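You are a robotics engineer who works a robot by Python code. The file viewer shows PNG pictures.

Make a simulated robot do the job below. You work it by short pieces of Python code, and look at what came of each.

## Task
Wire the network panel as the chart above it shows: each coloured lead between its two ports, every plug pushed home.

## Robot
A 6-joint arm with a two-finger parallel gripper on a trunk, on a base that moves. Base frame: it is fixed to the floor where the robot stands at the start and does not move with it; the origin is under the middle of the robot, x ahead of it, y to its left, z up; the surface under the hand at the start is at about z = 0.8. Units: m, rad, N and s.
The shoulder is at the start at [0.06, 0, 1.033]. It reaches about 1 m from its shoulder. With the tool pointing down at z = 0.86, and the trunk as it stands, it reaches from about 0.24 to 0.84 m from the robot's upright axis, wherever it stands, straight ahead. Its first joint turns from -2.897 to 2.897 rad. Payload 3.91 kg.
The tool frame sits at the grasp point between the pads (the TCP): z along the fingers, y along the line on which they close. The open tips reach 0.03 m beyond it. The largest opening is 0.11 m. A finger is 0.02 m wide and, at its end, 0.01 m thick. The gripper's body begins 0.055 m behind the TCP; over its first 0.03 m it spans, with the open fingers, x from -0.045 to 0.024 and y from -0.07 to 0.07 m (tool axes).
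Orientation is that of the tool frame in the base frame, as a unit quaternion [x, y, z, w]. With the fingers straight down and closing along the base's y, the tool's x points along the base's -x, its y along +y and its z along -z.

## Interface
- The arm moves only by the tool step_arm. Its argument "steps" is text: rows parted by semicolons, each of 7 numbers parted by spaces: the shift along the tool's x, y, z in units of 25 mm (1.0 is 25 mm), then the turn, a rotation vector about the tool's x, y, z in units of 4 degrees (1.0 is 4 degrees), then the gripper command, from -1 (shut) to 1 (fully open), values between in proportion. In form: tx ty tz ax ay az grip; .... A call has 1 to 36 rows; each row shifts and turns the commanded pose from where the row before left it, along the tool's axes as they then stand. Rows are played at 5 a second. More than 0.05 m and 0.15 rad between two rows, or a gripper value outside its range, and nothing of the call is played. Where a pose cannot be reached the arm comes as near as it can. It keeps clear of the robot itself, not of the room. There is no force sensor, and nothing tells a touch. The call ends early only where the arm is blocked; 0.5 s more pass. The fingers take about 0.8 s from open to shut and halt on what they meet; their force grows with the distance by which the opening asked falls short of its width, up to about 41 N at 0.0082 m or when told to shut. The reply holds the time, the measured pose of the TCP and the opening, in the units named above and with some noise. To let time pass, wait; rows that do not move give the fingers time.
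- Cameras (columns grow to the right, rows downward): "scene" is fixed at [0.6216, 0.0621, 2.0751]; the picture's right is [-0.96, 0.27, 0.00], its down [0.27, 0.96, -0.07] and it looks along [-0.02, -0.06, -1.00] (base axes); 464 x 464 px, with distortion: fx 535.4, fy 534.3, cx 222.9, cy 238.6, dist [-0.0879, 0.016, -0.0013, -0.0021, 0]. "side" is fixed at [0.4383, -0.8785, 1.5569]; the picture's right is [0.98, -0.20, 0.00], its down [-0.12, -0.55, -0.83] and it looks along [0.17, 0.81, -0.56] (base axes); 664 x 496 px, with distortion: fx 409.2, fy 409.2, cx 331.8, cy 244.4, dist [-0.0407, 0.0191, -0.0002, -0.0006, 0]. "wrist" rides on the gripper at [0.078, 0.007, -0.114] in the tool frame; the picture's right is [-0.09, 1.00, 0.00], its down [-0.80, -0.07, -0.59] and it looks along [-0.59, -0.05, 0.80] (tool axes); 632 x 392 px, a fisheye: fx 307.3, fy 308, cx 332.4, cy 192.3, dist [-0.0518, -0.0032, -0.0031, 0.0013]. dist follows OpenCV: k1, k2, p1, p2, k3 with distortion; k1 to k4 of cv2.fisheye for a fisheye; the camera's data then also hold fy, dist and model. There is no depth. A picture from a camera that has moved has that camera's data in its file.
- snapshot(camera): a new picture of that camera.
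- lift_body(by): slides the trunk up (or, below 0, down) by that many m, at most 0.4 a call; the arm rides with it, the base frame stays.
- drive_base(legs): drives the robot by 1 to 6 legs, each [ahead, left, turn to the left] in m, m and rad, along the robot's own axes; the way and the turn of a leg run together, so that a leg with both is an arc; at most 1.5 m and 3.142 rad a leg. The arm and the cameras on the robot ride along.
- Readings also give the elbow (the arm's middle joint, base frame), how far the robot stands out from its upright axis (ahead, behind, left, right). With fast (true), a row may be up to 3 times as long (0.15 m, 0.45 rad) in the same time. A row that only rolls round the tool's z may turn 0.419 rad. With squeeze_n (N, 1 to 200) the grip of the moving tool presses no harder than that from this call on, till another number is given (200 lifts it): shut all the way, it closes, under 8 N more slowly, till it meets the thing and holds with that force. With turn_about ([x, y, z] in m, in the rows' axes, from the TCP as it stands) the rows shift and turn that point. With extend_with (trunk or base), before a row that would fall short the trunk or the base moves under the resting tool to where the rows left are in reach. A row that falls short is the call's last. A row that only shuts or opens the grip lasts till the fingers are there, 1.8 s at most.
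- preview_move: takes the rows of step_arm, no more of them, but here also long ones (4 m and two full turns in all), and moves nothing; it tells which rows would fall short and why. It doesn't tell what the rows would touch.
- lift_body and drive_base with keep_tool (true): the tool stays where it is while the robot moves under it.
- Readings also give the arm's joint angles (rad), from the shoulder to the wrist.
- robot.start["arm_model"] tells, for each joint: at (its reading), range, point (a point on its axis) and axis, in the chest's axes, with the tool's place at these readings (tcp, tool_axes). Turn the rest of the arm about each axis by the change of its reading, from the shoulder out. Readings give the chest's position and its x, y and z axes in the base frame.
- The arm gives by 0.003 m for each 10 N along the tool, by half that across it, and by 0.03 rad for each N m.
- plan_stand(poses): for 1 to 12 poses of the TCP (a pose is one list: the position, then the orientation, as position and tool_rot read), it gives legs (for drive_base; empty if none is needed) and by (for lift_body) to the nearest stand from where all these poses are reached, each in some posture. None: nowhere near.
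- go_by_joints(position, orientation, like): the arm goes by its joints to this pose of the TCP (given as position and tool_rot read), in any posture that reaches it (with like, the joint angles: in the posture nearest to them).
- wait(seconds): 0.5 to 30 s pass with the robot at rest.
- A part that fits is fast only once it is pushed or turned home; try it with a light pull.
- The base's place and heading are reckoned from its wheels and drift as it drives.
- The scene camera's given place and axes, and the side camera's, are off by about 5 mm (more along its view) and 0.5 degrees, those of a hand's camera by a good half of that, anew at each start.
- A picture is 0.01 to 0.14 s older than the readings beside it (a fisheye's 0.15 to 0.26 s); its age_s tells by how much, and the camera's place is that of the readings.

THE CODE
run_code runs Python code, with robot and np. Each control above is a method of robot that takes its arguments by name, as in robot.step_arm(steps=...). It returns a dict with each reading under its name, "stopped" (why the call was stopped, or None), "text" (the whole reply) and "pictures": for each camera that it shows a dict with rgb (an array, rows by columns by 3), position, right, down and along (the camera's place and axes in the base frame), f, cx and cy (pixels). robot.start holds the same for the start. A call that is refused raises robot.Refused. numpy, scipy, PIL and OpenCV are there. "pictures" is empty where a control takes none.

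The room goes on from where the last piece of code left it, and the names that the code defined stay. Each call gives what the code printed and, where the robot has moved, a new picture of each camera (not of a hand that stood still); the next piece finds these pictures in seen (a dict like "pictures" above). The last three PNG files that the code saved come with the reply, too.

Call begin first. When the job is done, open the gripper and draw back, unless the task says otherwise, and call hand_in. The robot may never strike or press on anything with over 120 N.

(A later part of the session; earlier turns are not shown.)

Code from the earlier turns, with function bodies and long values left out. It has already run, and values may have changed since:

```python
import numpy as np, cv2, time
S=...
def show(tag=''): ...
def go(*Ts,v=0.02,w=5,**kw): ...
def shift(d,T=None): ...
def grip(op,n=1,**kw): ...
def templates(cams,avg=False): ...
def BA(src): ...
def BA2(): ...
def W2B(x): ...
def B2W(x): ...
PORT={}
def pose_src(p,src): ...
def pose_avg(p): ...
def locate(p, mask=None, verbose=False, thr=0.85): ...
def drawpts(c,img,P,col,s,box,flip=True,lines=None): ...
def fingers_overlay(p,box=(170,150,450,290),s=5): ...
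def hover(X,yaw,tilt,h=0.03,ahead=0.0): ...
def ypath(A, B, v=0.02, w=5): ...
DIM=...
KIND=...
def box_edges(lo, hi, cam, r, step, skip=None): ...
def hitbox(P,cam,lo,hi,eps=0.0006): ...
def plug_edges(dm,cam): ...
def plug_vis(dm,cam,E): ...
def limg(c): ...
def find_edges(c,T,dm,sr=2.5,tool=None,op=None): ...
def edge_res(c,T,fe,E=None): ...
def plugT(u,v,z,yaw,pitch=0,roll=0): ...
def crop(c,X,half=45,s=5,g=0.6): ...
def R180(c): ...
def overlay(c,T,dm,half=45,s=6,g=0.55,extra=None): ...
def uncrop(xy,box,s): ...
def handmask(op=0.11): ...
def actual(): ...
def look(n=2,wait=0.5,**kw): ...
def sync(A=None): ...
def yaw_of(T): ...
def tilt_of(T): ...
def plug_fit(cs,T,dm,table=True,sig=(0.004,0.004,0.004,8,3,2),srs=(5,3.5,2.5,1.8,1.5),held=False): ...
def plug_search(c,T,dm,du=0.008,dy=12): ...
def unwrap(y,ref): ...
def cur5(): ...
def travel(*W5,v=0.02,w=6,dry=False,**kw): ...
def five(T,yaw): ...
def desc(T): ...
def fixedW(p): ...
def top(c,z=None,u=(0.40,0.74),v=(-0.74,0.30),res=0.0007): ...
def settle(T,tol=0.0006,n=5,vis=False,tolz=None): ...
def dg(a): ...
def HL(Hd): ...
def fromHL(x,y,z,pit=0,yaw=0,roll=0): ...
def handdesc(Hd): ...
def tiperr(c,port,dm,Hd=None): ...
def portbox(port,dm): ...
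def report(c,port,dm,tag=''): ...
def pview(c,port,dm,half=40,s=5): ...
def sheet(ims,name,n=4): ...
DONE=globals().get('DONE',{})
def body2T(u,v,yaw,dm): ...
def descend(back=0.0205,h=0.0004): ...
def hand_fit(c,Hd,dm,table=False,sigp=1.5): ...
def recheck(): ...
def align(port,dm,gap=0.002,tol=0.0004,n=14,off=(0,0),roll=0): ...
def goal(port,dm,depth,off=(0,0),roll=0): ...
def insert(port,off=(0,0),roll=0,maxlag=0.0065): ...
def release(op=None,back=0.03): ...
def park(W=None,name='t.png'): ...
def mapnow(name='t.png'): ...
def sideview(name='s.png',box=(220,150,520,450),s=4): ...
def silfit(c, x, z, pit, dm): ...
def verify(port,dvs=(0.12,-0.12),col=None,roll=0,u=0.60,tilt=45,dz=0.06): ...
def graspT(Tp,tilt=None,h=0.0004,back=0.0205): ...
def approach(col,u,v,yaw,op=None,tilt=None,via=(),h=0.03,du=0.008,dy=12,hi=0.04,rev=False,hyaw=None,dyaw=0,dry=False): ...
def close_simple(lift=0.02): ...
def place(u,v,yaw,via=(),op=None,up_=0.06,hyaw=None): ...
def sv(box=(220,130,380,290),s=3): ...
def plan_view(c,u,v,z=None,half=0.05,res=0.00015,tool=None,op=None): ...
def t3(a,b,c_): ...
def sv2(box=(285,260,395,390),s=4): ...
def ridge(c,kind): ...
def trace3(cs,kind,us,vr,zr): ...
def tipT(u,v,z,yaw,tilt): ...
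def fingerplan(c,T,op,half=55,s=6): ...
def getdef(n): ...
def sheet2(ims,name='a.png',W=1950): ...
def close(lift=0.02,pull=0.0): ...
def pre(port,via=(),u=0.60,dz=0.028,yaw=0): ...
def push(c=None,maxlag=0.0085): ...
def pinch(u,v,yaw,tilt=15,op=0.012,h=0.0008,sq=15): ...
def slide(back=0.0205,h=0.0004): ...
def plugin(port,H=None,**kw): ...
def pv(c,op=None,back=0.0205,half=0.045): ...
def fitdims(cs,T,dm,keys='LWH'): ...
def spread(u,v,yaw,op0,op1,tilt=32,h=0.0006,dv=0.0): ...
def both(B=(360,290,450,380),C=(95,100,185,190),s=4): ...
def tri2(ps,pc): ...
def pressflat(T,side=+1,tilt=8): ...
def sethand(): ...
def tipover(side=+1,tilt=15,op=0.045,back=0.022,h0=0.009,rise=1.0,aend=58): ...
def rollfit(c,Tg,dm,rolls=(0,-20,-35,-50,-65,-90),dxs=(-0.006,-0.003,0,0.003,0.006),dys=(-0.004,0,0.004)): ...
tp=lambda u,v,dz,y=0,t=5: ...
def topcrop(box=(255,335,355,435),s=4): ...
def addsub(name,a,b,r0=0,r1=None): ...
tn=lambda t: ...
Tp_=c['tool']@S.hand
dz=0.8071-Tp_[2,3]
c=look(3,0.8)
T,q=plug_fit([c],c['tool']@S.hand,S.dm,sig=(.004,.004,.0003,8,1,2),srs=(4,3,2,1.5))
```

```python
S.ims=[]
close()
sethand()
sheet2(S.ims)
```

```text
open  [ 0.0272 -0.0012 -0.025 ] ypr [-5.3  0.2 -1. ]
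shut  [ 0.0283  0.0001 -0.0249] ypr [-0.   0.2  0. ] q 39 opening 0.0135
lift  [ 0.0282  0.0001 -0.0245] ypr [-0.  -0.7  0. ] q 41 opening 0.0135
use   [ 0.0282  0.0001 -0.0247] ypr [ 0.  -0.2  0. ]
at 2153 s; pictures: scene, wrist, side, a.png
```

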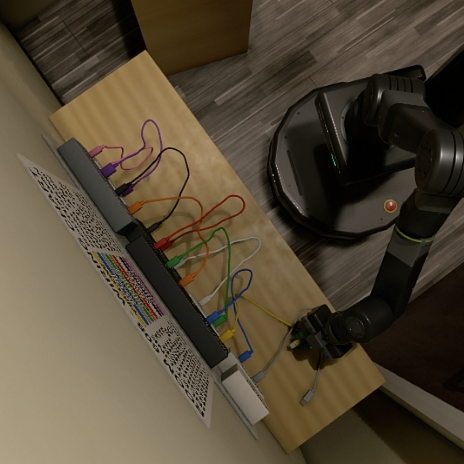

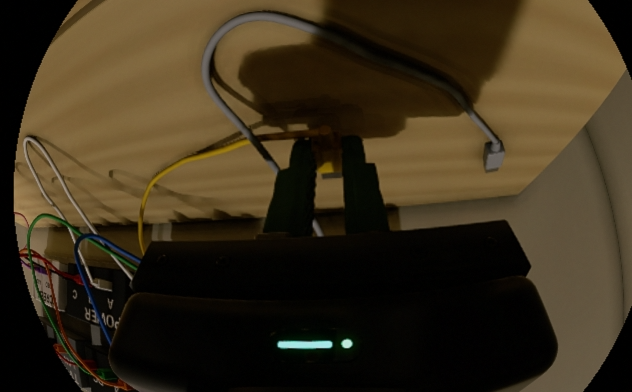

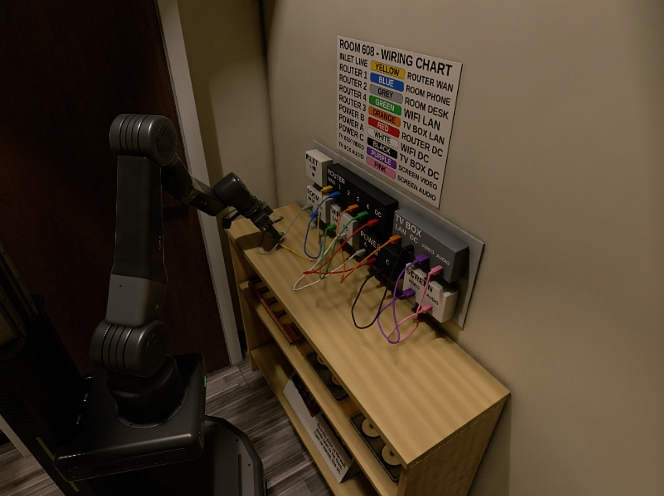

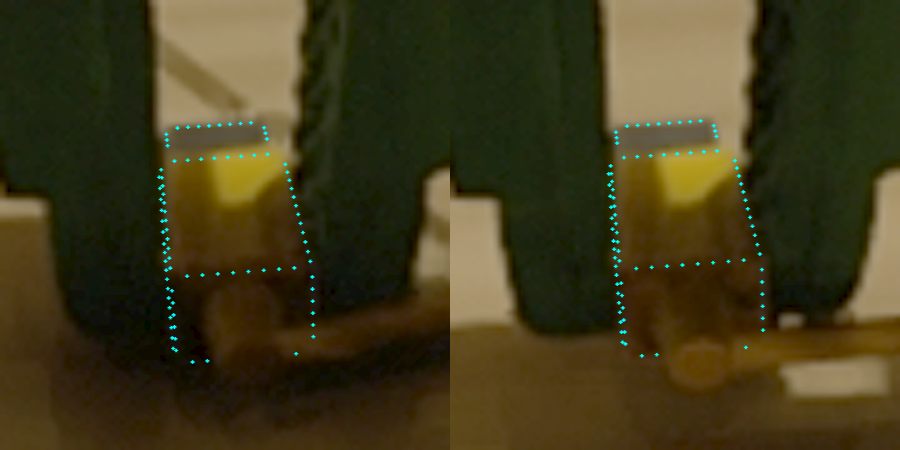

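```python
sync(); travel([0.535,0.075,0.88,0,S.tilt],[0.54,0.07,0.96,0,S.tilt],v=0.010,w=5)
show()
```

```text
t=2155 p [0.5411 0.0679 0.9604] err mm [ 1.1 -2.1  0.4] deg [-0.16  0.09 -0.2 ] open 0.0135 q [-1.16  0.5   0.    1.48 -0.55  0.83  1.12] chest z 0.8944
at 2155 s; pictures: scene, wrist, side
```

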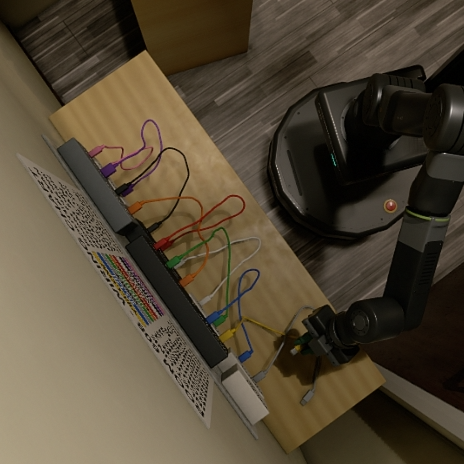

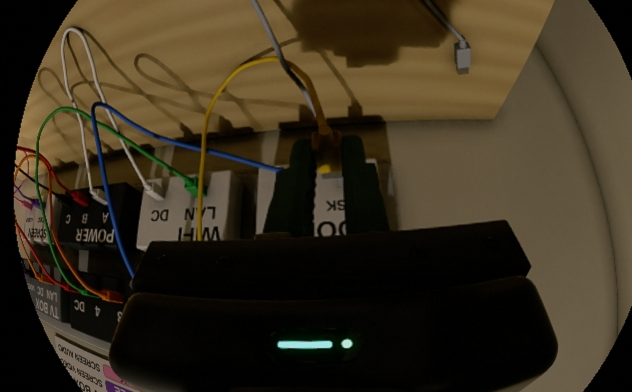

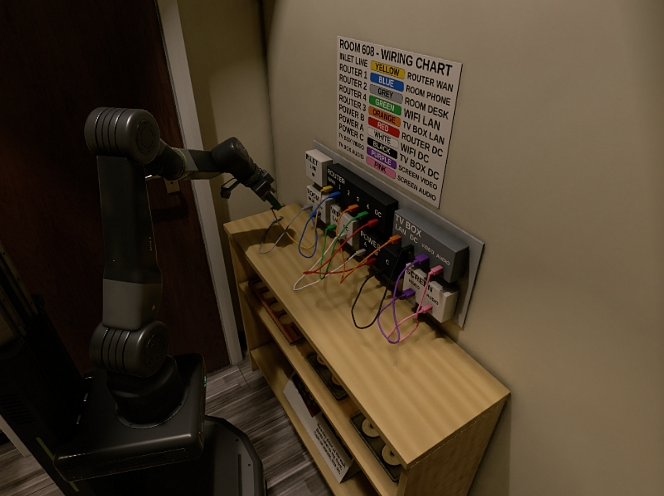

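```python
S.ims=[]
c,H=pre('INLET',via=[[0.56,0.062,1.04,0,S.tilt]])
print(c['n'],c['rms'],c['dv'])
```

```text
held  [ 0.0282 -0.     -0.0246] ypr [-0.  -0.1 -0. ] q 42 opening 0.0135
9 0.05001013298111932 [ 0.0001 -0.0003  0.0007]
at 2158 s; pictures: scene, wrist, side
```

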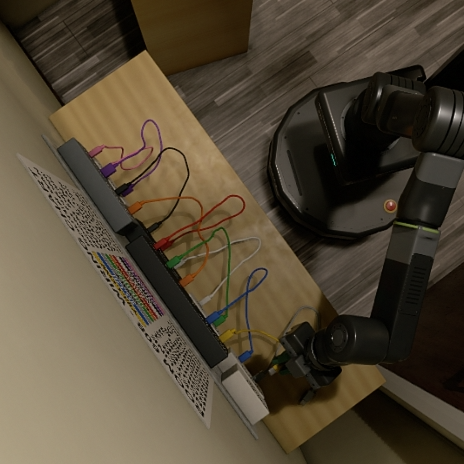

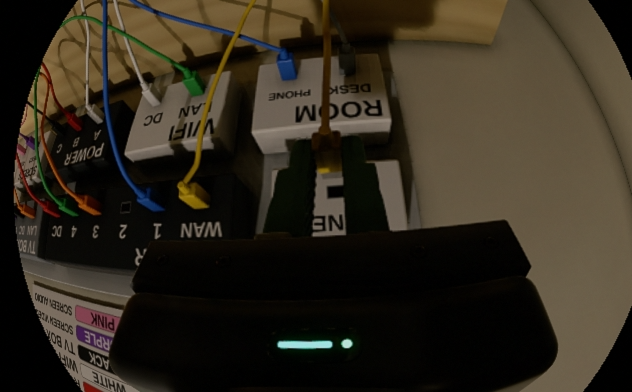

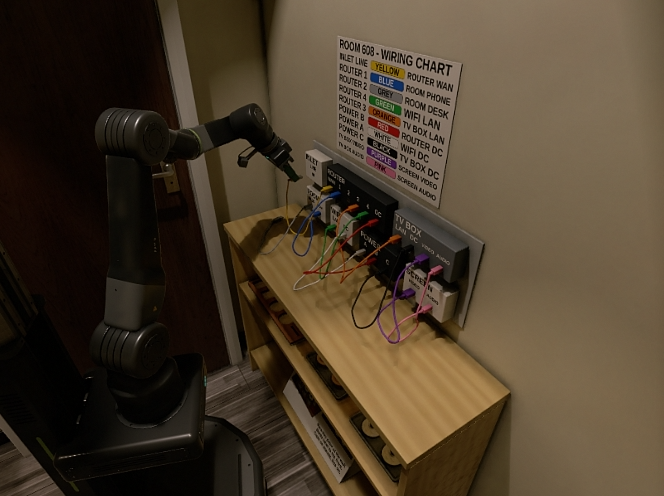

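```python
S.ims=[]
ok=plugin('INLET',H)
print(ok)
if S.ims: sheet2(S.ims)
```

```text
aligned after 2 err mm [-0.19  0.07 -0.06] ypr [-0.13 -0.18  0.42] n 7 rms 0.03
 tip depth,dv,dz mm [-2.19  0.07 -0.06] ypr [-0.1 -0.2  0.4] cmd-act [0. 0. 0.] open 0.0135 n 7
 tip depth,dv,dz mm [ 1.5   0.32 -0.26] ypr [-0.1 -0.5  0.4] cmd-act [-0.13 -0.26 -0.02] open 0.0135 n 8
 tip depth,dv,dz mm [ 2.68  0.16 -0.31] ypr [-0.2 -0.6  0.4] cmd-act [ 0.66 -0.18 -0.02] open 0.0135 n 8
 tip depth,dv,dz mm [ 5.1   0.08 -0.34] ypr [-0.2 -0.5  0.4] cmd-act [ 0.78 -0.07  0.08] open 0.0135 n 8
 tip depth,dv,dz mm [ 6.79  0.16 -0.37] ypr [-0.3 -0.6  0.3] cmd-act [ 1.53 -0.21 -0.01] open 0.0135 n 8
 tip depth,dv,dz mm [ 7.36  0.19 -0.36] ypr [-0.3 -0.7  0.2] cmd-act [ 3.43 -0.19 -0.07] open 0.0135 n 8
 tip depth,dv,dz mm [10.48  0.15 -0.34] ypr [-0.2 -0.8  0.3] cmd-act [ 2.75  0.01 -0.16] open 0.0135 n 7
 tip depth,dv,dz mm [12.59  0.16 -0.37] ypr [-0.3 -1.   0.2] cmd-act [ 3.07 -0.13 -0.21] open 0.0135 n 7
 tip depth,dv,dz mm [12.68  0.2  -0.37] ypr [-0.4 -1.3  0.1] cmd-act [ 5.34 -0.19 -0.36] open 0.0135 n 7
SEATED depth 12.68 of 12.4
pull tip depth,dv,dz mm [12.67  0.22 -0.34] ypr [-0.4 -0.3  0.2] cmd-act [-0.85  0.04  0.68] open 0.0135 n 7
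push tip depth,dv,dz mm [12.69  0.2  -0.38] ypr [-0.2 -0.7  0.3] cmd-act [ 4.3   0.12 -0.25] open 0.0135 n 7
released True
True
at 2179 s; pictures: scene, wrist, side, a.png
```

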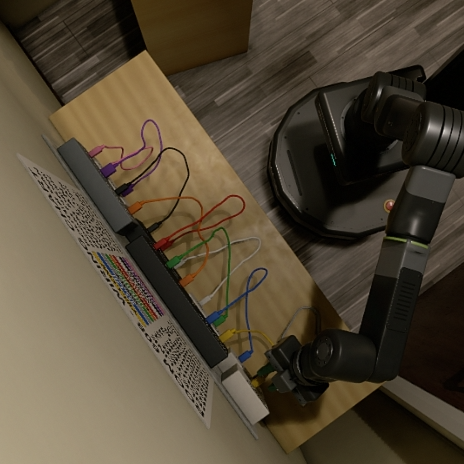

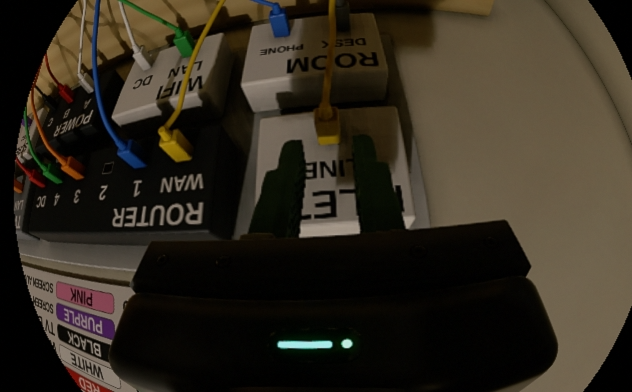

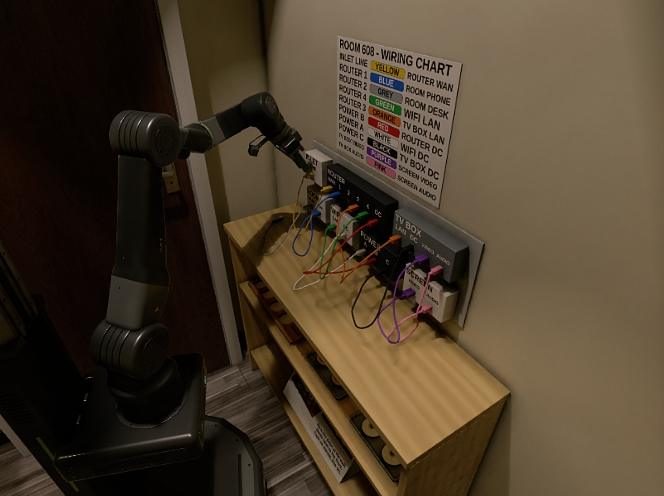

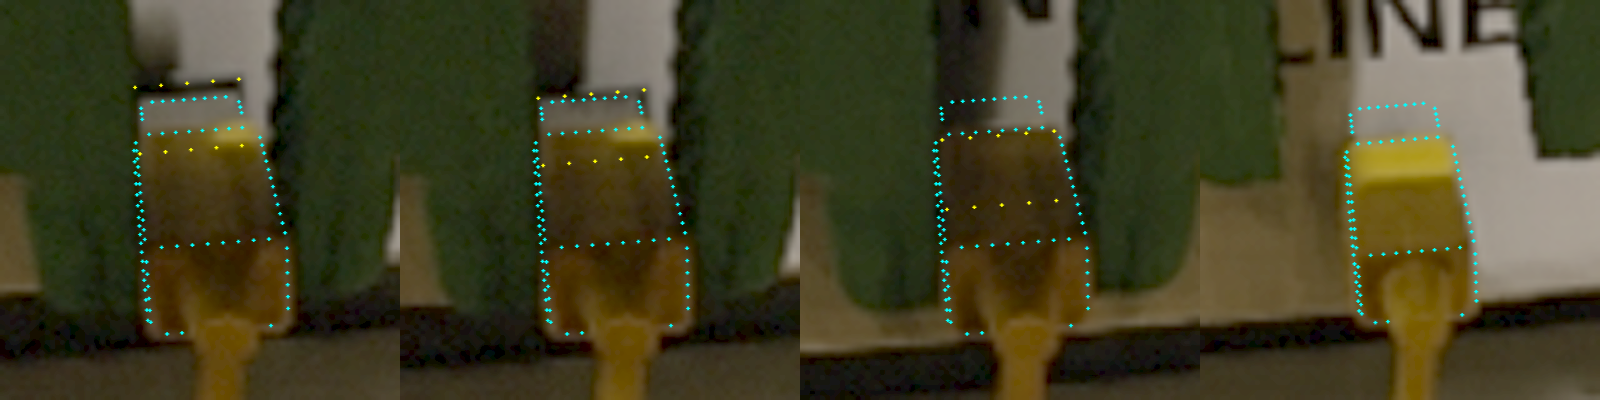

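```python
print(DONE.keys())
sync(); show()
travel([0.56,0.07,1.09,0,32],[0.55,0.17,1.05,0,32],[0.56,0.19,0.93,5,32],v=0.015,w=5)
c=look(3)
sheet2([plan_view(c,0.57,0.16,half=0.13,res=0.0003)])
```

```text
dict_keys(['SVID', 'TVID', 'PB', 'PA', 'WDC', 'R3', 'R4', 'WLAN', 'R1', 'PHONE', 'SAUD', 'TAUD', 'PC', 'TDC', 'TLAN', 'RDC', 'WAN', 'DESK', 'INLET'])
 t=2179 p [0.6353 0.0578 1.0707] err mm [-0.2  0.2 -0.3] deg [-0.03 -0.04 -0.01] open 0.0247 q [-1.03  0.58  0.    1.01 -0.38  1.12  0.78] chest z 0.8944
at 2184 s; pictures: scene, wrist, side, a.png
```

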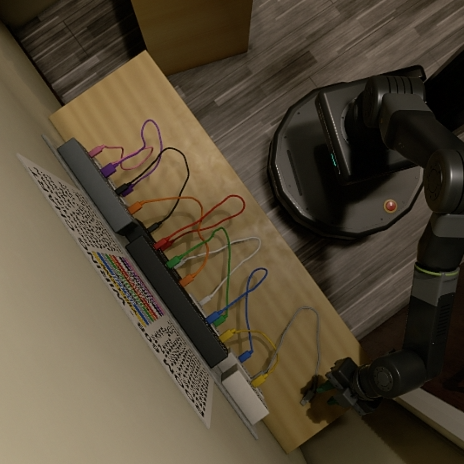

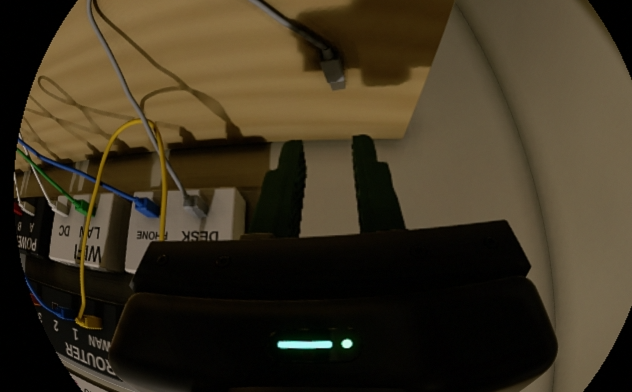

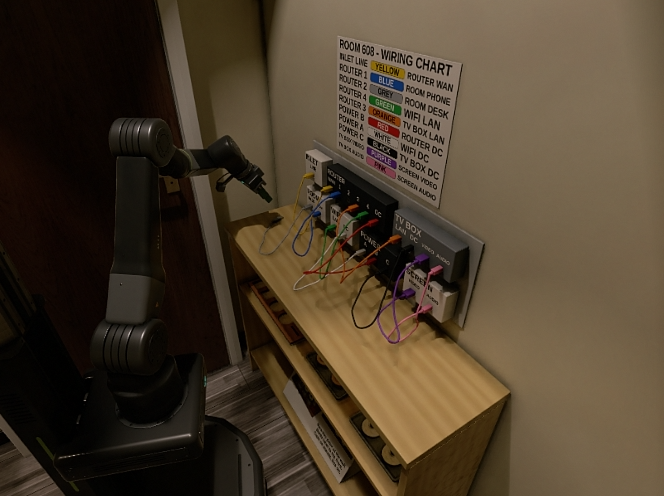

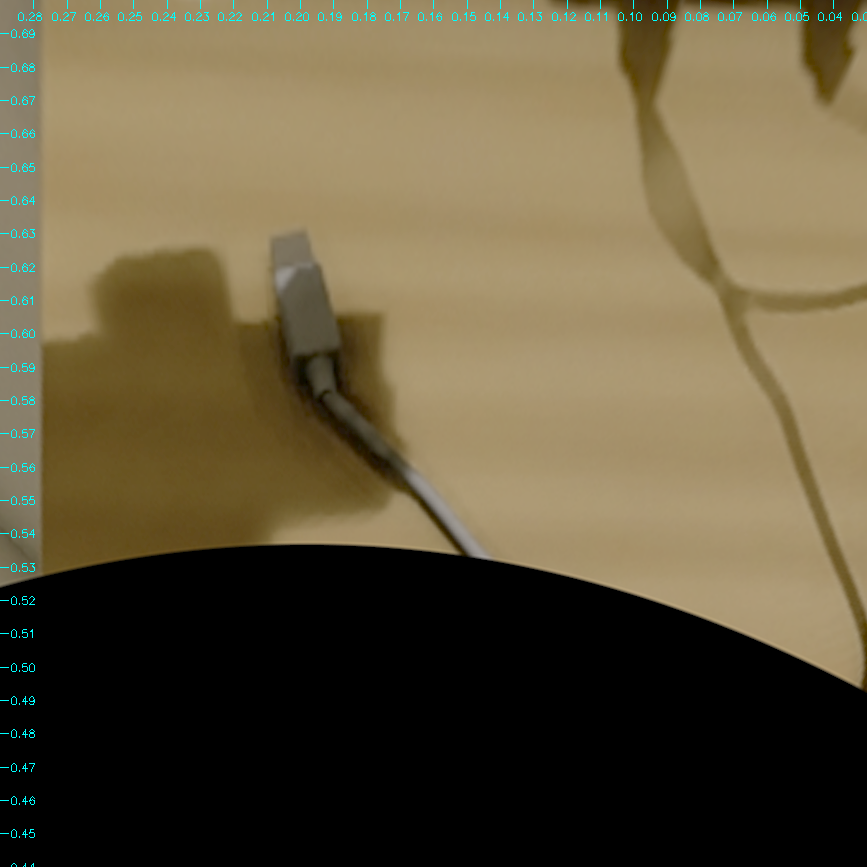

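```python
import dis,io
s=io.StringIO(); dis.dis(approach,file=s); t=s.getvalue()
print('\n'.join(l[10:].strip()[:70] for l in t.splitlines() if ('LOAD_' in l or 'STORE' in l or 'BINARY' in l) )[:7000])
```

```text
LOAD_GLOBAL              0 (DIM)
LOAD_GLOBAL              2 (KIND)
LOAD_FAST                0 (col)
BINARY_SUBSCR
BINARY_SUBSCR
STORE_FAST_LOAD_FAST   255 (dm, dm)
LOAD_GLOBAL              4 (S)
STORE_ATTR               3 (dm)
LOAD_FAST                0 (col)
LOAD_GLOBAL              4 (S)
STORE_ATTR               4 (col)
LOAD_CONST               0 (None)
LOAD_GLOBAL              4 (S)
STORE_ATTR               5 (hand)
LOAD_FAST                5 (tilt)
LOAD_GLOBAL             12 (TILT)
LOAD_FAST                5 (tilt)
LOAD_GLOBAL              4 (S)
STORE_ATTR               7 (tilt)
LOAD_FAST               11 (rev)
LOAD_GLOBAL              4 (S)
STORE_ATTR               8 (rev)
LOAD_FAST               13 (dyaw)
LOAD_GLOBAL              4 (S)
STORE_ATTR               9 (dyaw)
LOAD_FAST               12 (hyaw)
LOAD_FAST               11 (rev)
LOAD_GLOBAL             21 (unwrap + NULL)
LOAD_FAST                3 (yaw)
LOAD_CONST               1 (180)
BINARY_OP                0 (+)
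LOAD_CONST               2 (0)
LOAD_FAST                3 (yaw)
LOAD_FAST               12 (hyaw)
STORE_FAST_LOAD_FAST   204 (hyaw, hyaw)
LOAD_GLOBAL              4 (S)
STORE_ATTR              11 (gyaw)
LOAD_GLOBAL             25 (body2T + NULL)
LOAD_FAST_LOAD_FAST     18 (u, v)
LOAD_FAST_LOAD_FAST     63 (yaw, dm)
STORE_FAST              16 (Tp)
LOAD_GLOBAL             27 (shift + NULL)
LOAD_CONST               2 (0)
LOAD_CONST               2 (0)
LOAD_FAST                7 (h)
LOAD_GLOBAL             29 (graspT + NULL)
LOAD_FAST               16 (Tp)
LOAD_GLOBAL              4 (S)
LOAD_ATTR               14 (tilt)
STORE_FAST              17 (Hv)
LOAD_FAST                4 (op)
LOAD_FAST               15 (dm)
LOAD_CONST               3 ('W')
BINARY_SUBSCR
LOAD_CONST               4 (0.014)
BINARY_OP                0 (+)
LOAD_FAST                4 (op)
LOAD_GLOBAL              4 (S)
STORE_ATTR              15 (op)
LOAD_GLOBAL             33 (sync + NULL)
LOAD_GLOBAL             35 (list + NULL)
LOAD_FAST                6 (via)
LOAD_GLOBAL             37 (five + NULL)
LOAD_GLOBAL             27 (shift + NULL)
LOAD_CONST               2 (0)
LOAD_CONST               2 (0)
LOAD_FAST               10 (hi)
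LOAD_FAST               17 (Hv)
LOAD_FAST               12 (hyaw)
LOAD_GLOBAL             37 (five + NULL)
LOAD_FAST               17 (Hv)
LOAD_FAST               12 (hyaw)
BINARY_OP                0 (+)
STORE_FAST              18 (W)
LOAD_FAST               14 (dry)
LOAD_GLOBAL             39 (travel + NULL)
LOAD_FAST               18 (W)
LOAD_GLOBAL             37 (five + NULL)
LOAD_GLOBAL             27 (shift + NULL)
LOAD_CONST               2 (0)
LOAD_CONST               2 (0)
LOAD_FAST                7 (h)
LOAD_CONST               5 (0.001)
BINARY_OP                0 (+)
LOAD_FAST               17 (Hv)
LOAD_FAST               12 (hyaw)
LOAD_CONST               6 ('dry')
LOAD_CONST               7 (True)
LOAD_GLOBAL             39 (travel + NULL)
LOAD_FAST               18 (W)
LOAD_CONST               8 ('grip')
LOAD_GLOBAL             41 (g_of + NULL)
LOAD_GLOBAL              4 (S)
LOAD_ATTR               30 (op)
LOAD_GLOBAL             43 (settle + NULL)
LOAD_FAST               17 (Hv)
LOAD_CONST               9 (0.002)
LOAD_CONST              10 (2)
LOAD_GLOBAL             45 (look + NULL)
LOAD_CONST              10 (2)
STORE_FAST              19 (c)
LOAD_GLOBAL             47 (plug_search + NULL)
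LOAD_FAST               19 (c)
LOAD_FAST               16 (Tp)
LOAD_FAST_LOAD_FAST    248 (dm, du)
LOAD_FAST                9 (dy)
STORE_FAST              20 (T1)
LOAD_GLOBAL             49 (plug_fit + NULL)
LOAD_FAST               19 (c)
LOAD_FAST               20 (T1)
LOAD_FAST               15 (dm)
LOAD_CONST              11 ((0.004, 0.004, 0.004, 8, 2, 2))
LOAD_CONST              12 ((3, 2.5, 1.8, 1.5))
LOAD_CONST              13 (('sig', 'srs'))
STORE_FAST              21 (T2)
STORE_FAST              22 (q)
LOAD_GLOBAL             51 (print + NULL)
LOAD_CONST              14 ('found')
LOAD_GLOBAL             53 (desc + NULL)
LOAD_FAST               21 (T2)
LOAD_CONST              15 ('q %.0f')
LOAD_FAST               22 (q)
BINARY_OP                6 (%)
LOAD_FAST               19 (c)
LOAD_GLOBAL              4 (S)
STORE_ATTR              27 (cs)
LOAD_FAST               21 (T2)
LOAD_GLOBAL              4 (S)
STORE_ATTR              28 (Tp)
LOAD_GLOBAL             59 (overlay + NULL)
LOAD_FAST               19 (c)
LOAD_FAST               21 (T2)
LOAD_FAST               15 (dm)
LOAD_CONST              16 (45)
LOAD_CONST              17 (5)
LOAD_GLOBAL              4 (S)
STORE_ATTR              30 (ims)
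LOAD_FAST               19 (c)
at 2184 s; pictures: none, as the robot has not moved
```

```python
S.ims=[]
approach('grey',0.606,0.1975,11,op=0.022)
sheet2(S.ims+[pv(S.cs[0])])
```

```text
found [0.6174 0.2011 0.8067] ypr [13.9  0.   1.2] q 49
at 2187 s; pictures: scene, wrist, side, a.png
```

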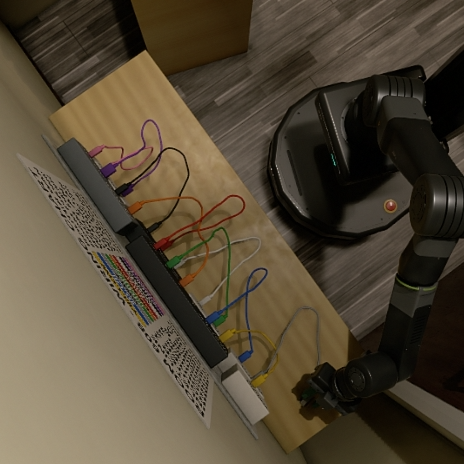

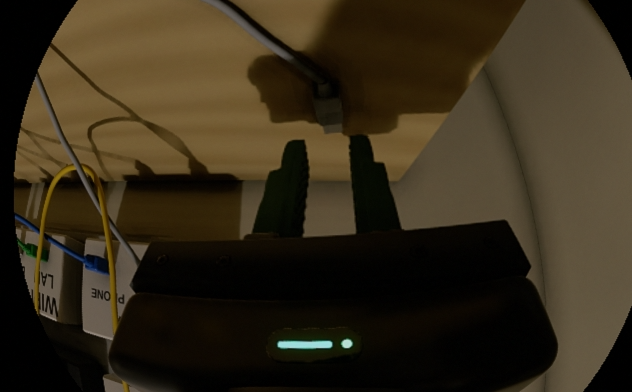

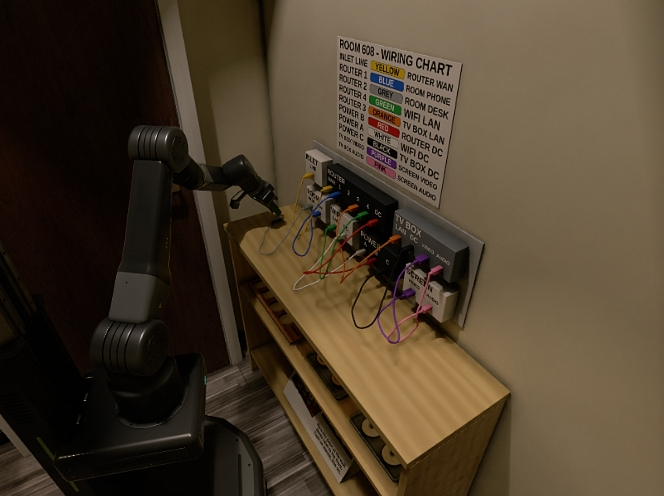

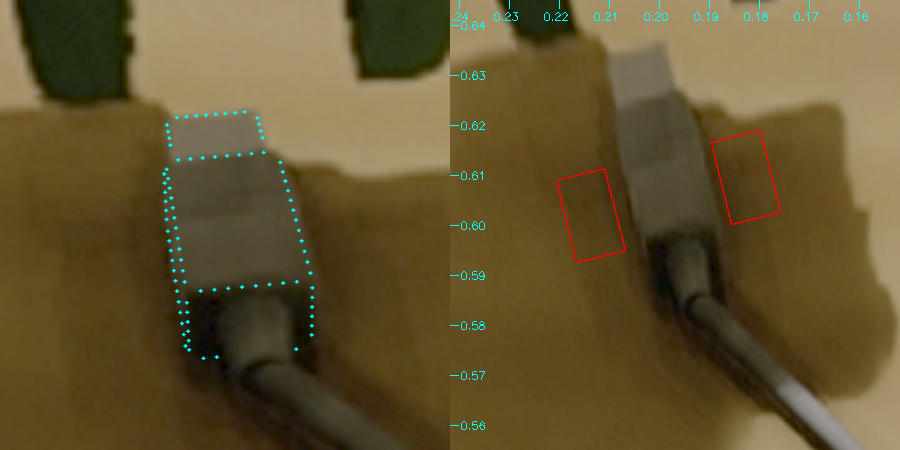

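```python
S.ims=[]
descend()
hl=HL(np.linalg.inv(S.cpre['tool'])@S.Tp); print(hl[:3,3])
if 0.0265<hl[0,3]<0.031 and abs(hl[1,3])<0.0025:
    close(); sethand()
sheet2(S.ims)
```

```text
low [0.6171 0.201  0.8068] ypr [14.3 -0.7  1.9] q 88
at grasp, err mm [ 0.93  0.35 -0.81]
pre [0.6166 0.2012 0.8068] ypr [13.9 -0.4  2.2] q 45
[ 0.0267  0.0006 -0.0253]
open  [ 0.0267  0.0006 -0.0253] ypr [-0.3 -0.3  2.2]
shut  [ 0.0275 -0.     -0.0258] ypr [ 0.  -0.5  0. ] q 32 opening 0.0138
lift  [ 0.0274 -0.     -0.0257] ypr [ 0.  -0.7  0. ] q 39 opening 0.0134
use   [ 0.0275  0.0001 -0.0257] ypr [ 0.  -0.6  0. ]
at 2196 s; pictures: scene, wrist, side, a.png
```

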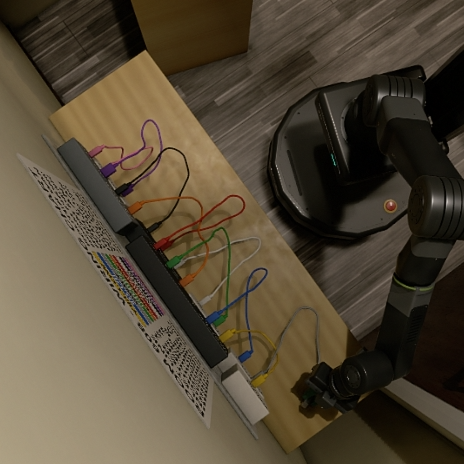

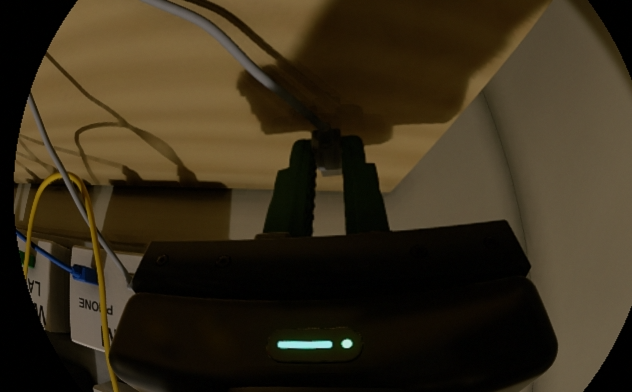

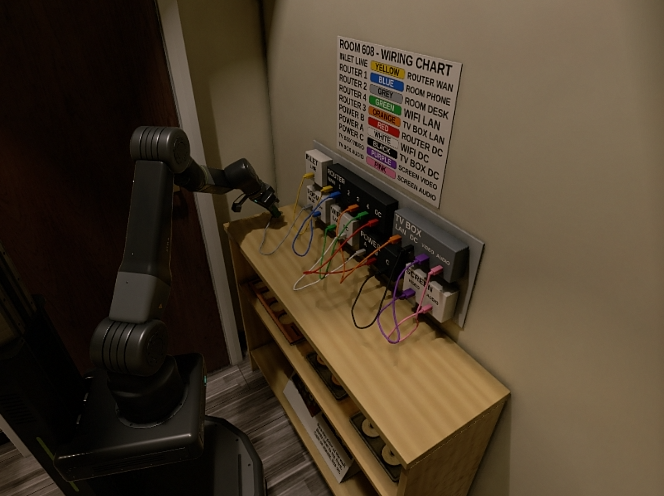

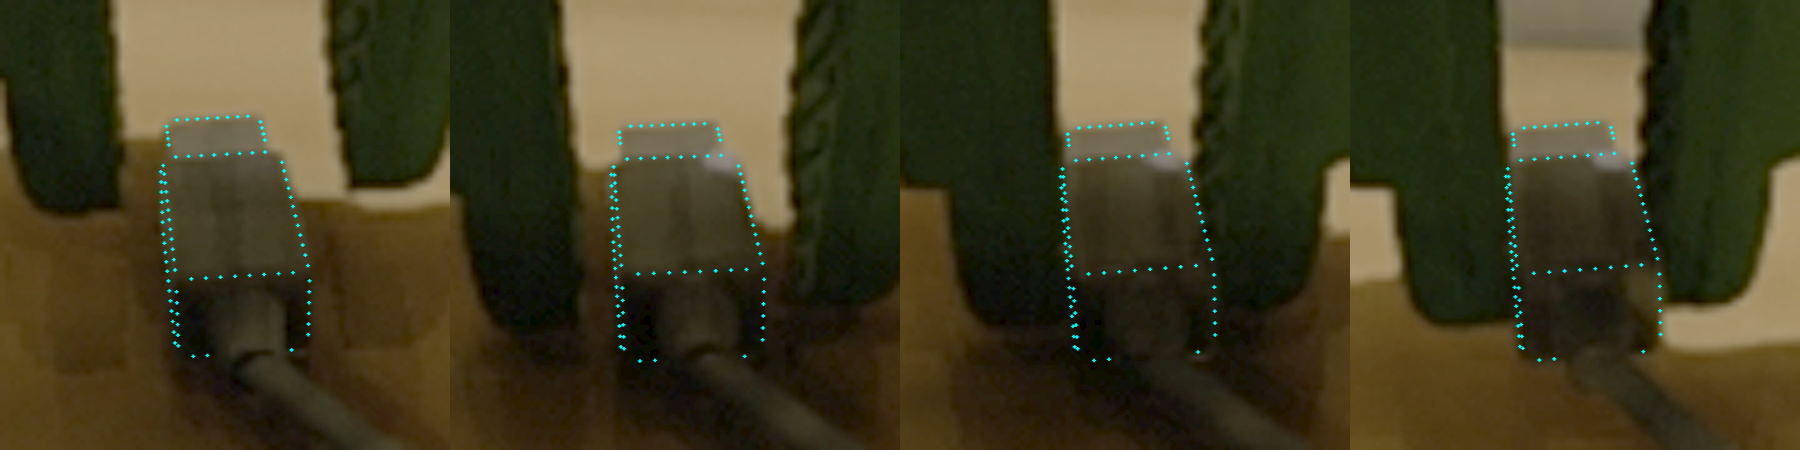

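```python
sync(); travel([0.55,0.17,0.90,5,32],[0.49,0.10,1.0,0,32],[0.49,0.0,1.05,0,32],[0.50,-0.07,1.06,0,32],v=0.012,w=5)
show()
```

```text
t=2204 p [ 0.4974 -0.07    1.0582] err mm [-2.6  0.  -1.8] deg [-0.26 -0.26 -0.09] open 0.0134 q [-1.    0.17  0.    1.6  -0.41  0.95  0.82] chest z 0.8951
at 2204 s; pictures: scene, wrist, side
```

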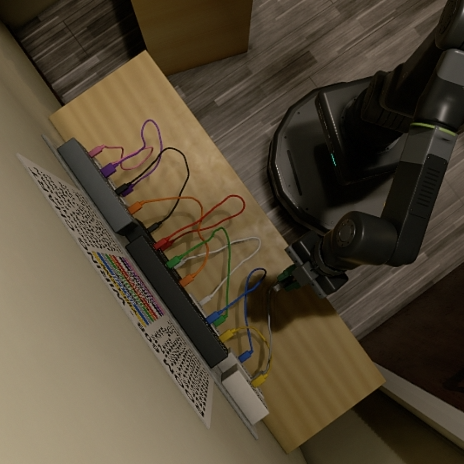

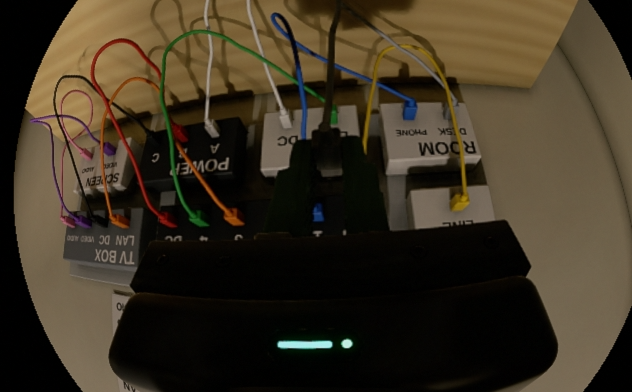

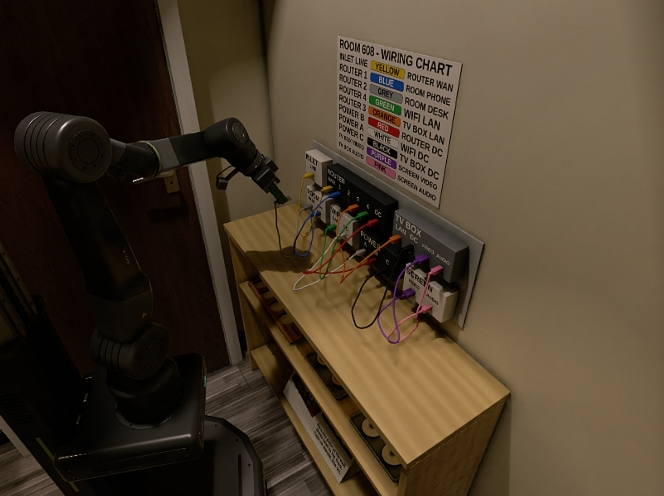

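```python
S.ims=[]
c,H=pre('R2',via=[[0.54,-0.13,1.06,0,32]])
print(c['n'],c['rms'],c['dv'])
```

```text
held  [ 0.0274  0.0001 -0.0255] ypr [0. 0. 0.] q 23 opening 0.0134
15 0.04499211988375079 [-0.0001 -0.0002 -0.0002]
at 2208 s; pictures: scene, wrist, side
```

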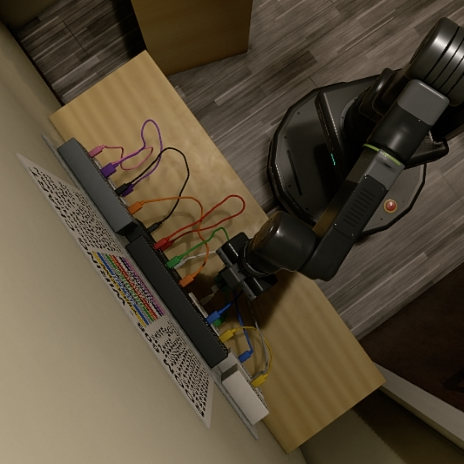

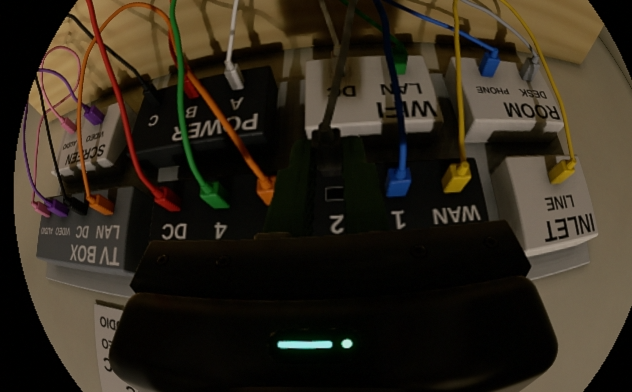

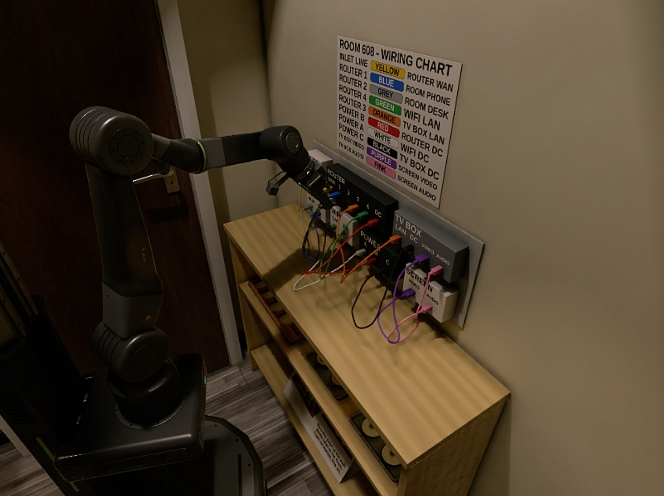

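```python
S.ims=[]
ok=plugin('R2',H)
print(ok)
if S.ims: sheet2(S.ims)
```

```text
aligned after 5 err mm [-0.11 -0.37  0.17] ypr [-0.02  0.22  0.07] n 10 rms 0.05
 tip depth,dv,dz mm [-2.11 -0.37  0.17] ypr [-0.   0.2  0.1] cmd-act [0. 0. 0.] open 0.0134 n 10
 tip depth,dv,dz mm [ 1.27 -0.5  -0.17] ypr [0.  0.1 0.1] cmd-act [0.18 0.16 0.25] open 0.0134 n 10
 tip depth,dv,dz mm [ 2.47 -0.12 -0.14] ypr [ 0.  -0.   0.1] cmd-act [ 0.92 -0.17  0.14] open 0.0134 n 10
 tip depth,dv,dz mm [ 5.4  -0.14 -0.13] ypr [ 0.  -0.2  0.1] cmd-act [ 0.39 -0.19 -0.02] open 0.0134 n 9
 tip depth,dv,dz mm [ 6.49 -0.11 -0.15] ypr [ 0.  -0.2  0.1] cmd-act [ 1.82 -0.13  0.03] open 0.0134 n 9
 tip depth,dv,dz mm [ 7.13 -0.09 -0.16] ypr [-0.1 -0.3  0. ] cmd-act [ 3.62 -0.21 -0.07] open 0.0134 n 9
 tip depth,dv,dz mm [ 8.26  0.   -0.16] ypr [-0.1 -0.6 -0. ] cmd-act [ 4.89 -0.27 -0.2 ] open 0.0134 n 8
 tip depth,dv,dz mm [12.49  0.31 -0.11] ypr [-0.1 -0.3  0. ] cmd-act [ 3.28 -0.44 -0.01] open 0.0134 n 8
 tip depth,dv,dz mm [12.57  0.32 -0.16] ypr [-0.  -0.7 -0. ] cmd-act [ 5.5  -0.25 -0.27] open 0.0134 n 8
SEATED depth 12.57 of 12.4
pull tip depth,dv,dz mm [12.53  0.32 -0.07] ypr [-0.1  0.1  0.1] cmd-act [-0.89 -0.04  0.5 ] open 0.0134 n 8
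push tip depth,dv,dz mm [12.57  0.32 -0.15] ypr [-0.2 -0.7 -0.1] cmd-act [ 4.12 -0.13 -0.46] open 0.0134 n 8
released True
True
at 2231 s; pictures: scene, wrist, side, a.png
```

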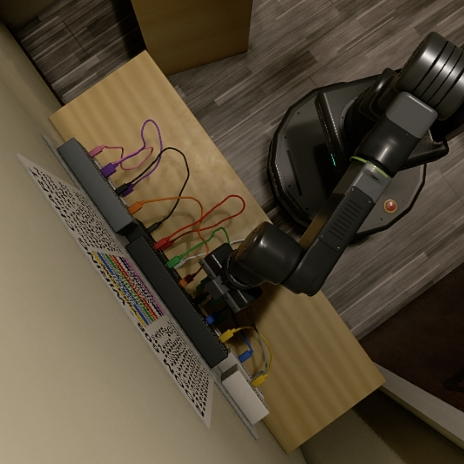

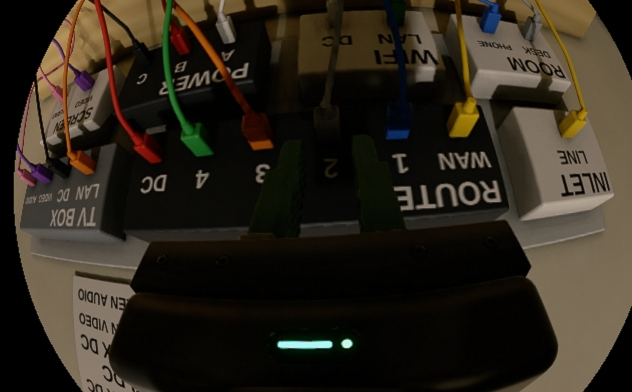

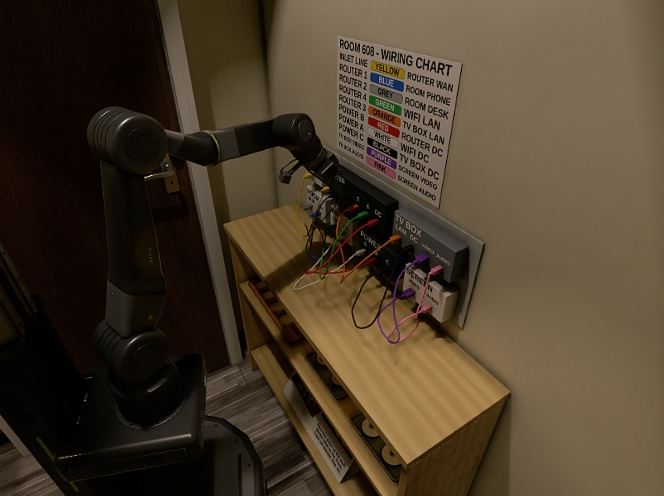

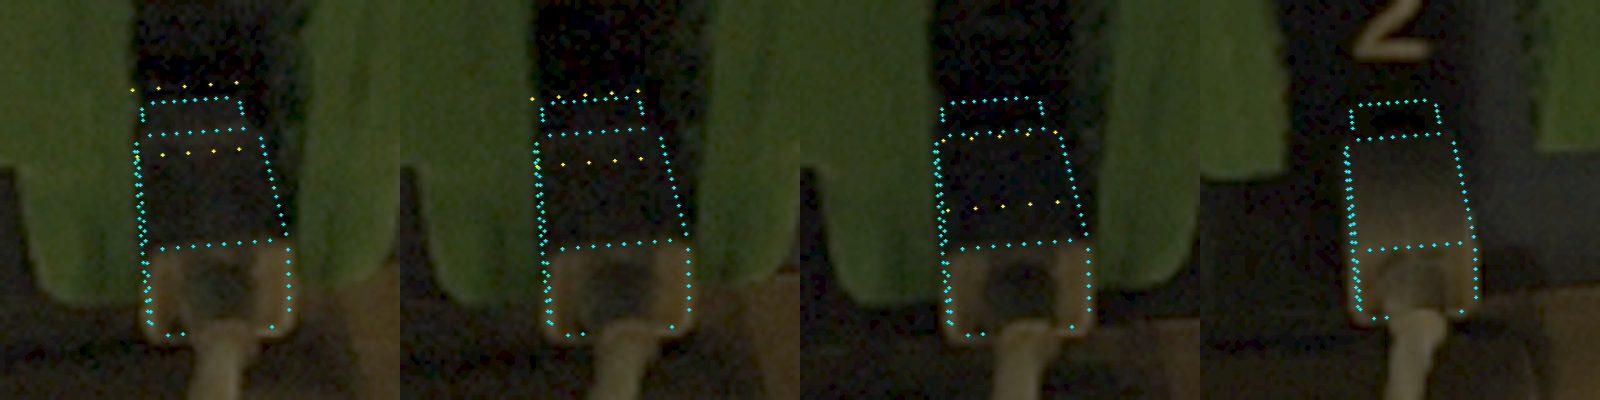

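```python
print(KIND); print({k:{a:(round(b,4) if isinstance(b,float) else b) for a,b in d.items()} for k,d in DIM.items()})
print({k:np.round(v,4).tolist() for k,v in PORT.items()})
print({k:(v if not isinstance(v,np.ndarray) else np.round(v[:3,3],4).tolist()) for k,v in list(DONE.items())[-2:]})
sync(); travel([0.60,-0.14,1.11,0,25],v=0.012,w=5)
VC=[]
for v_ in [0.04,-0.07,-0.17,-0.27,-0.38,-0.48]:
    sync(); travel([0.605,v_,1.10,0,20],v=0.02,w=5)
    c=look(4,0.6) ; VC.append(c); print(v_,c['n'],round(c['rms'],3))
show()
```

```text
{'purple': 'hdmi', 'pink': 'aud', 'red': 'dc', 'white': 'dc', 'black': 'dc', 'green': 'lan', 'blue': 'lan', 'grey': 'lan', 'yellow': 'lan', 'orange': 'lan', 'green_s': 'lans', 'blue_s': 'lans', 'grey_s': 'lans', 'yellow_s': 'lans', 'orange_s': 'lans'}
{'hdmi': {'L': 0.0263, 'W': 0.0191, 'H': 0.0106, 'l': 0.0087, 'w': 0.014, 'h': 0.0044, 'rnd': 0}, 'lan': {'L': 0.0264, 'W': 0.0142, 'H': 0.0106, 'l': 0.0124, 'w': 0.0117, 'h': 0.008, 'rnd': 0}, 'dc': {'L': 0.0263, 'W': 0.0111, 'H': 0.0108, 'l': 0.0095, 'w': 0.0053, 'h': 0.0053, 'rnd': 1}, 'aud': {'L': 0.0265, 'W': 0.0113, 'H': 0.0109, 'l': 0.0137, 'w': 0.0035, 'h': 0.0035, 'rnd': 1}, 'lans': {'L': 0.0264, 'W': 0.011, 'H': 0.0142, 'l': 0.0124, 'w': 0.008, 'h': 0.0117, 'rnd': 0}}
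{'INLET': [0.6808, 0.0582, 1.0174], 'WAN': [0.6808, -0.0502, 1.0174], 'R1': [0.6808, -0.0949, 1.0174], 'R2': [0.6808, -0.1396, 1.0174], 'R3': [0.6808, -0.1842, 1.0175], 'R4': [0.6808, -0.2289, 1.0174], 'RDC': [0.6808, -0.2736, 1.0173], 'TLAN': [0.6808, -0.3614, 1.0173], 'TDC': [0.6808, -0.4085, 1.0173], 'TVID': [0.6808, -0.4555, 1.0173], 'TAUD': [0.6808, -0.5024, 1.0173], 'DESK': [0.6808, 0.0751, 0.8974], 'PHONE': [0.6808, 0.0212, 0.8974], 'WLAN': [0.6808, -0.0749, 0.8973], 'WDC': [0.6808, -0.1289, 0.8973], 'PA': [0.6808, -0.2275, 0.8973], 'PB': [0.6808, -0.277, 0.8973], 'PC': [0.6808, -0.3263, 0.8973], 'SVID': [0.6808, -0.4299, 0.8972], 'SAUD': [0.6808, -0.4939, 0.8972]}
{'INLET': 'yellow', 'R2': 'grey'}
0.04 7 0.037
-0.07 7 0.056
-0.17 9 0.057
-0.27 12 0.041
-0.38 5 0.032
-0.48 5 0.037
 t=2247 p [ 0.6076 -0.4779  1.101 ] err mm [2.6 2.1 1. ] deg [ 0.09 -0.13 -0.14] open 0.0246 q [-0.02  0.5   0.    0.91  0.11  1.39 -0.33] chest z 0.8954
at 2247 s; pictures: scene, wrist, side
```

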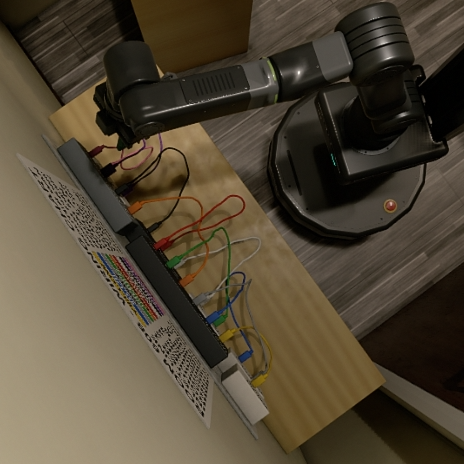

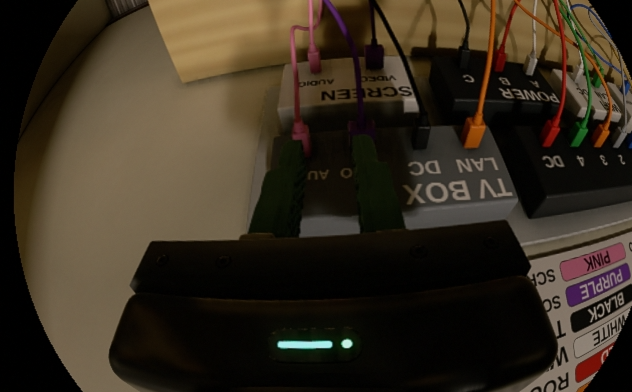

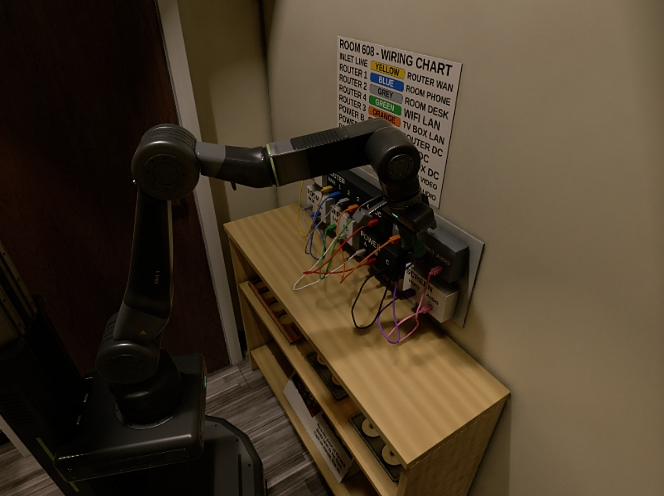

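```python
import cv2
def seatT(p):
    T=np.eye(4); T[:3,3]=PORT[p]; return T
up_=['INLET','WAN','R1','R2','R3','R4','RDC','TLAN','TDC','TVID','TAUD']
lo_=['DESK','PHONE','WLAN','WDC','PA','PB','PC','SVID','SAUD']
def best(p,want=0.07):
    v=PORT[p][1]
    return min(VC,key=lambda c:abs(abs(c['tool'][1,3]-v)-want))
def tile(p,want):
    c=best(p,want); im=np.ascontiguousarray(overlay(c,seatT(p),DIM[KIND[DONE[p]]],32,5)).copy()
    cv2.putText(im,p+' '+DONE[p],(5,20),cv2.FONT_HERSHEY_SIMPLEX,0.6,(255,255,255),2); return im
sheet2([tile(p,0.085) for p in up_],'a.png')
sheet2([tile(p,0.06) for p in lo_],'b.png')
```

```text
at 2247 s; pictures: a.png, b.png
```

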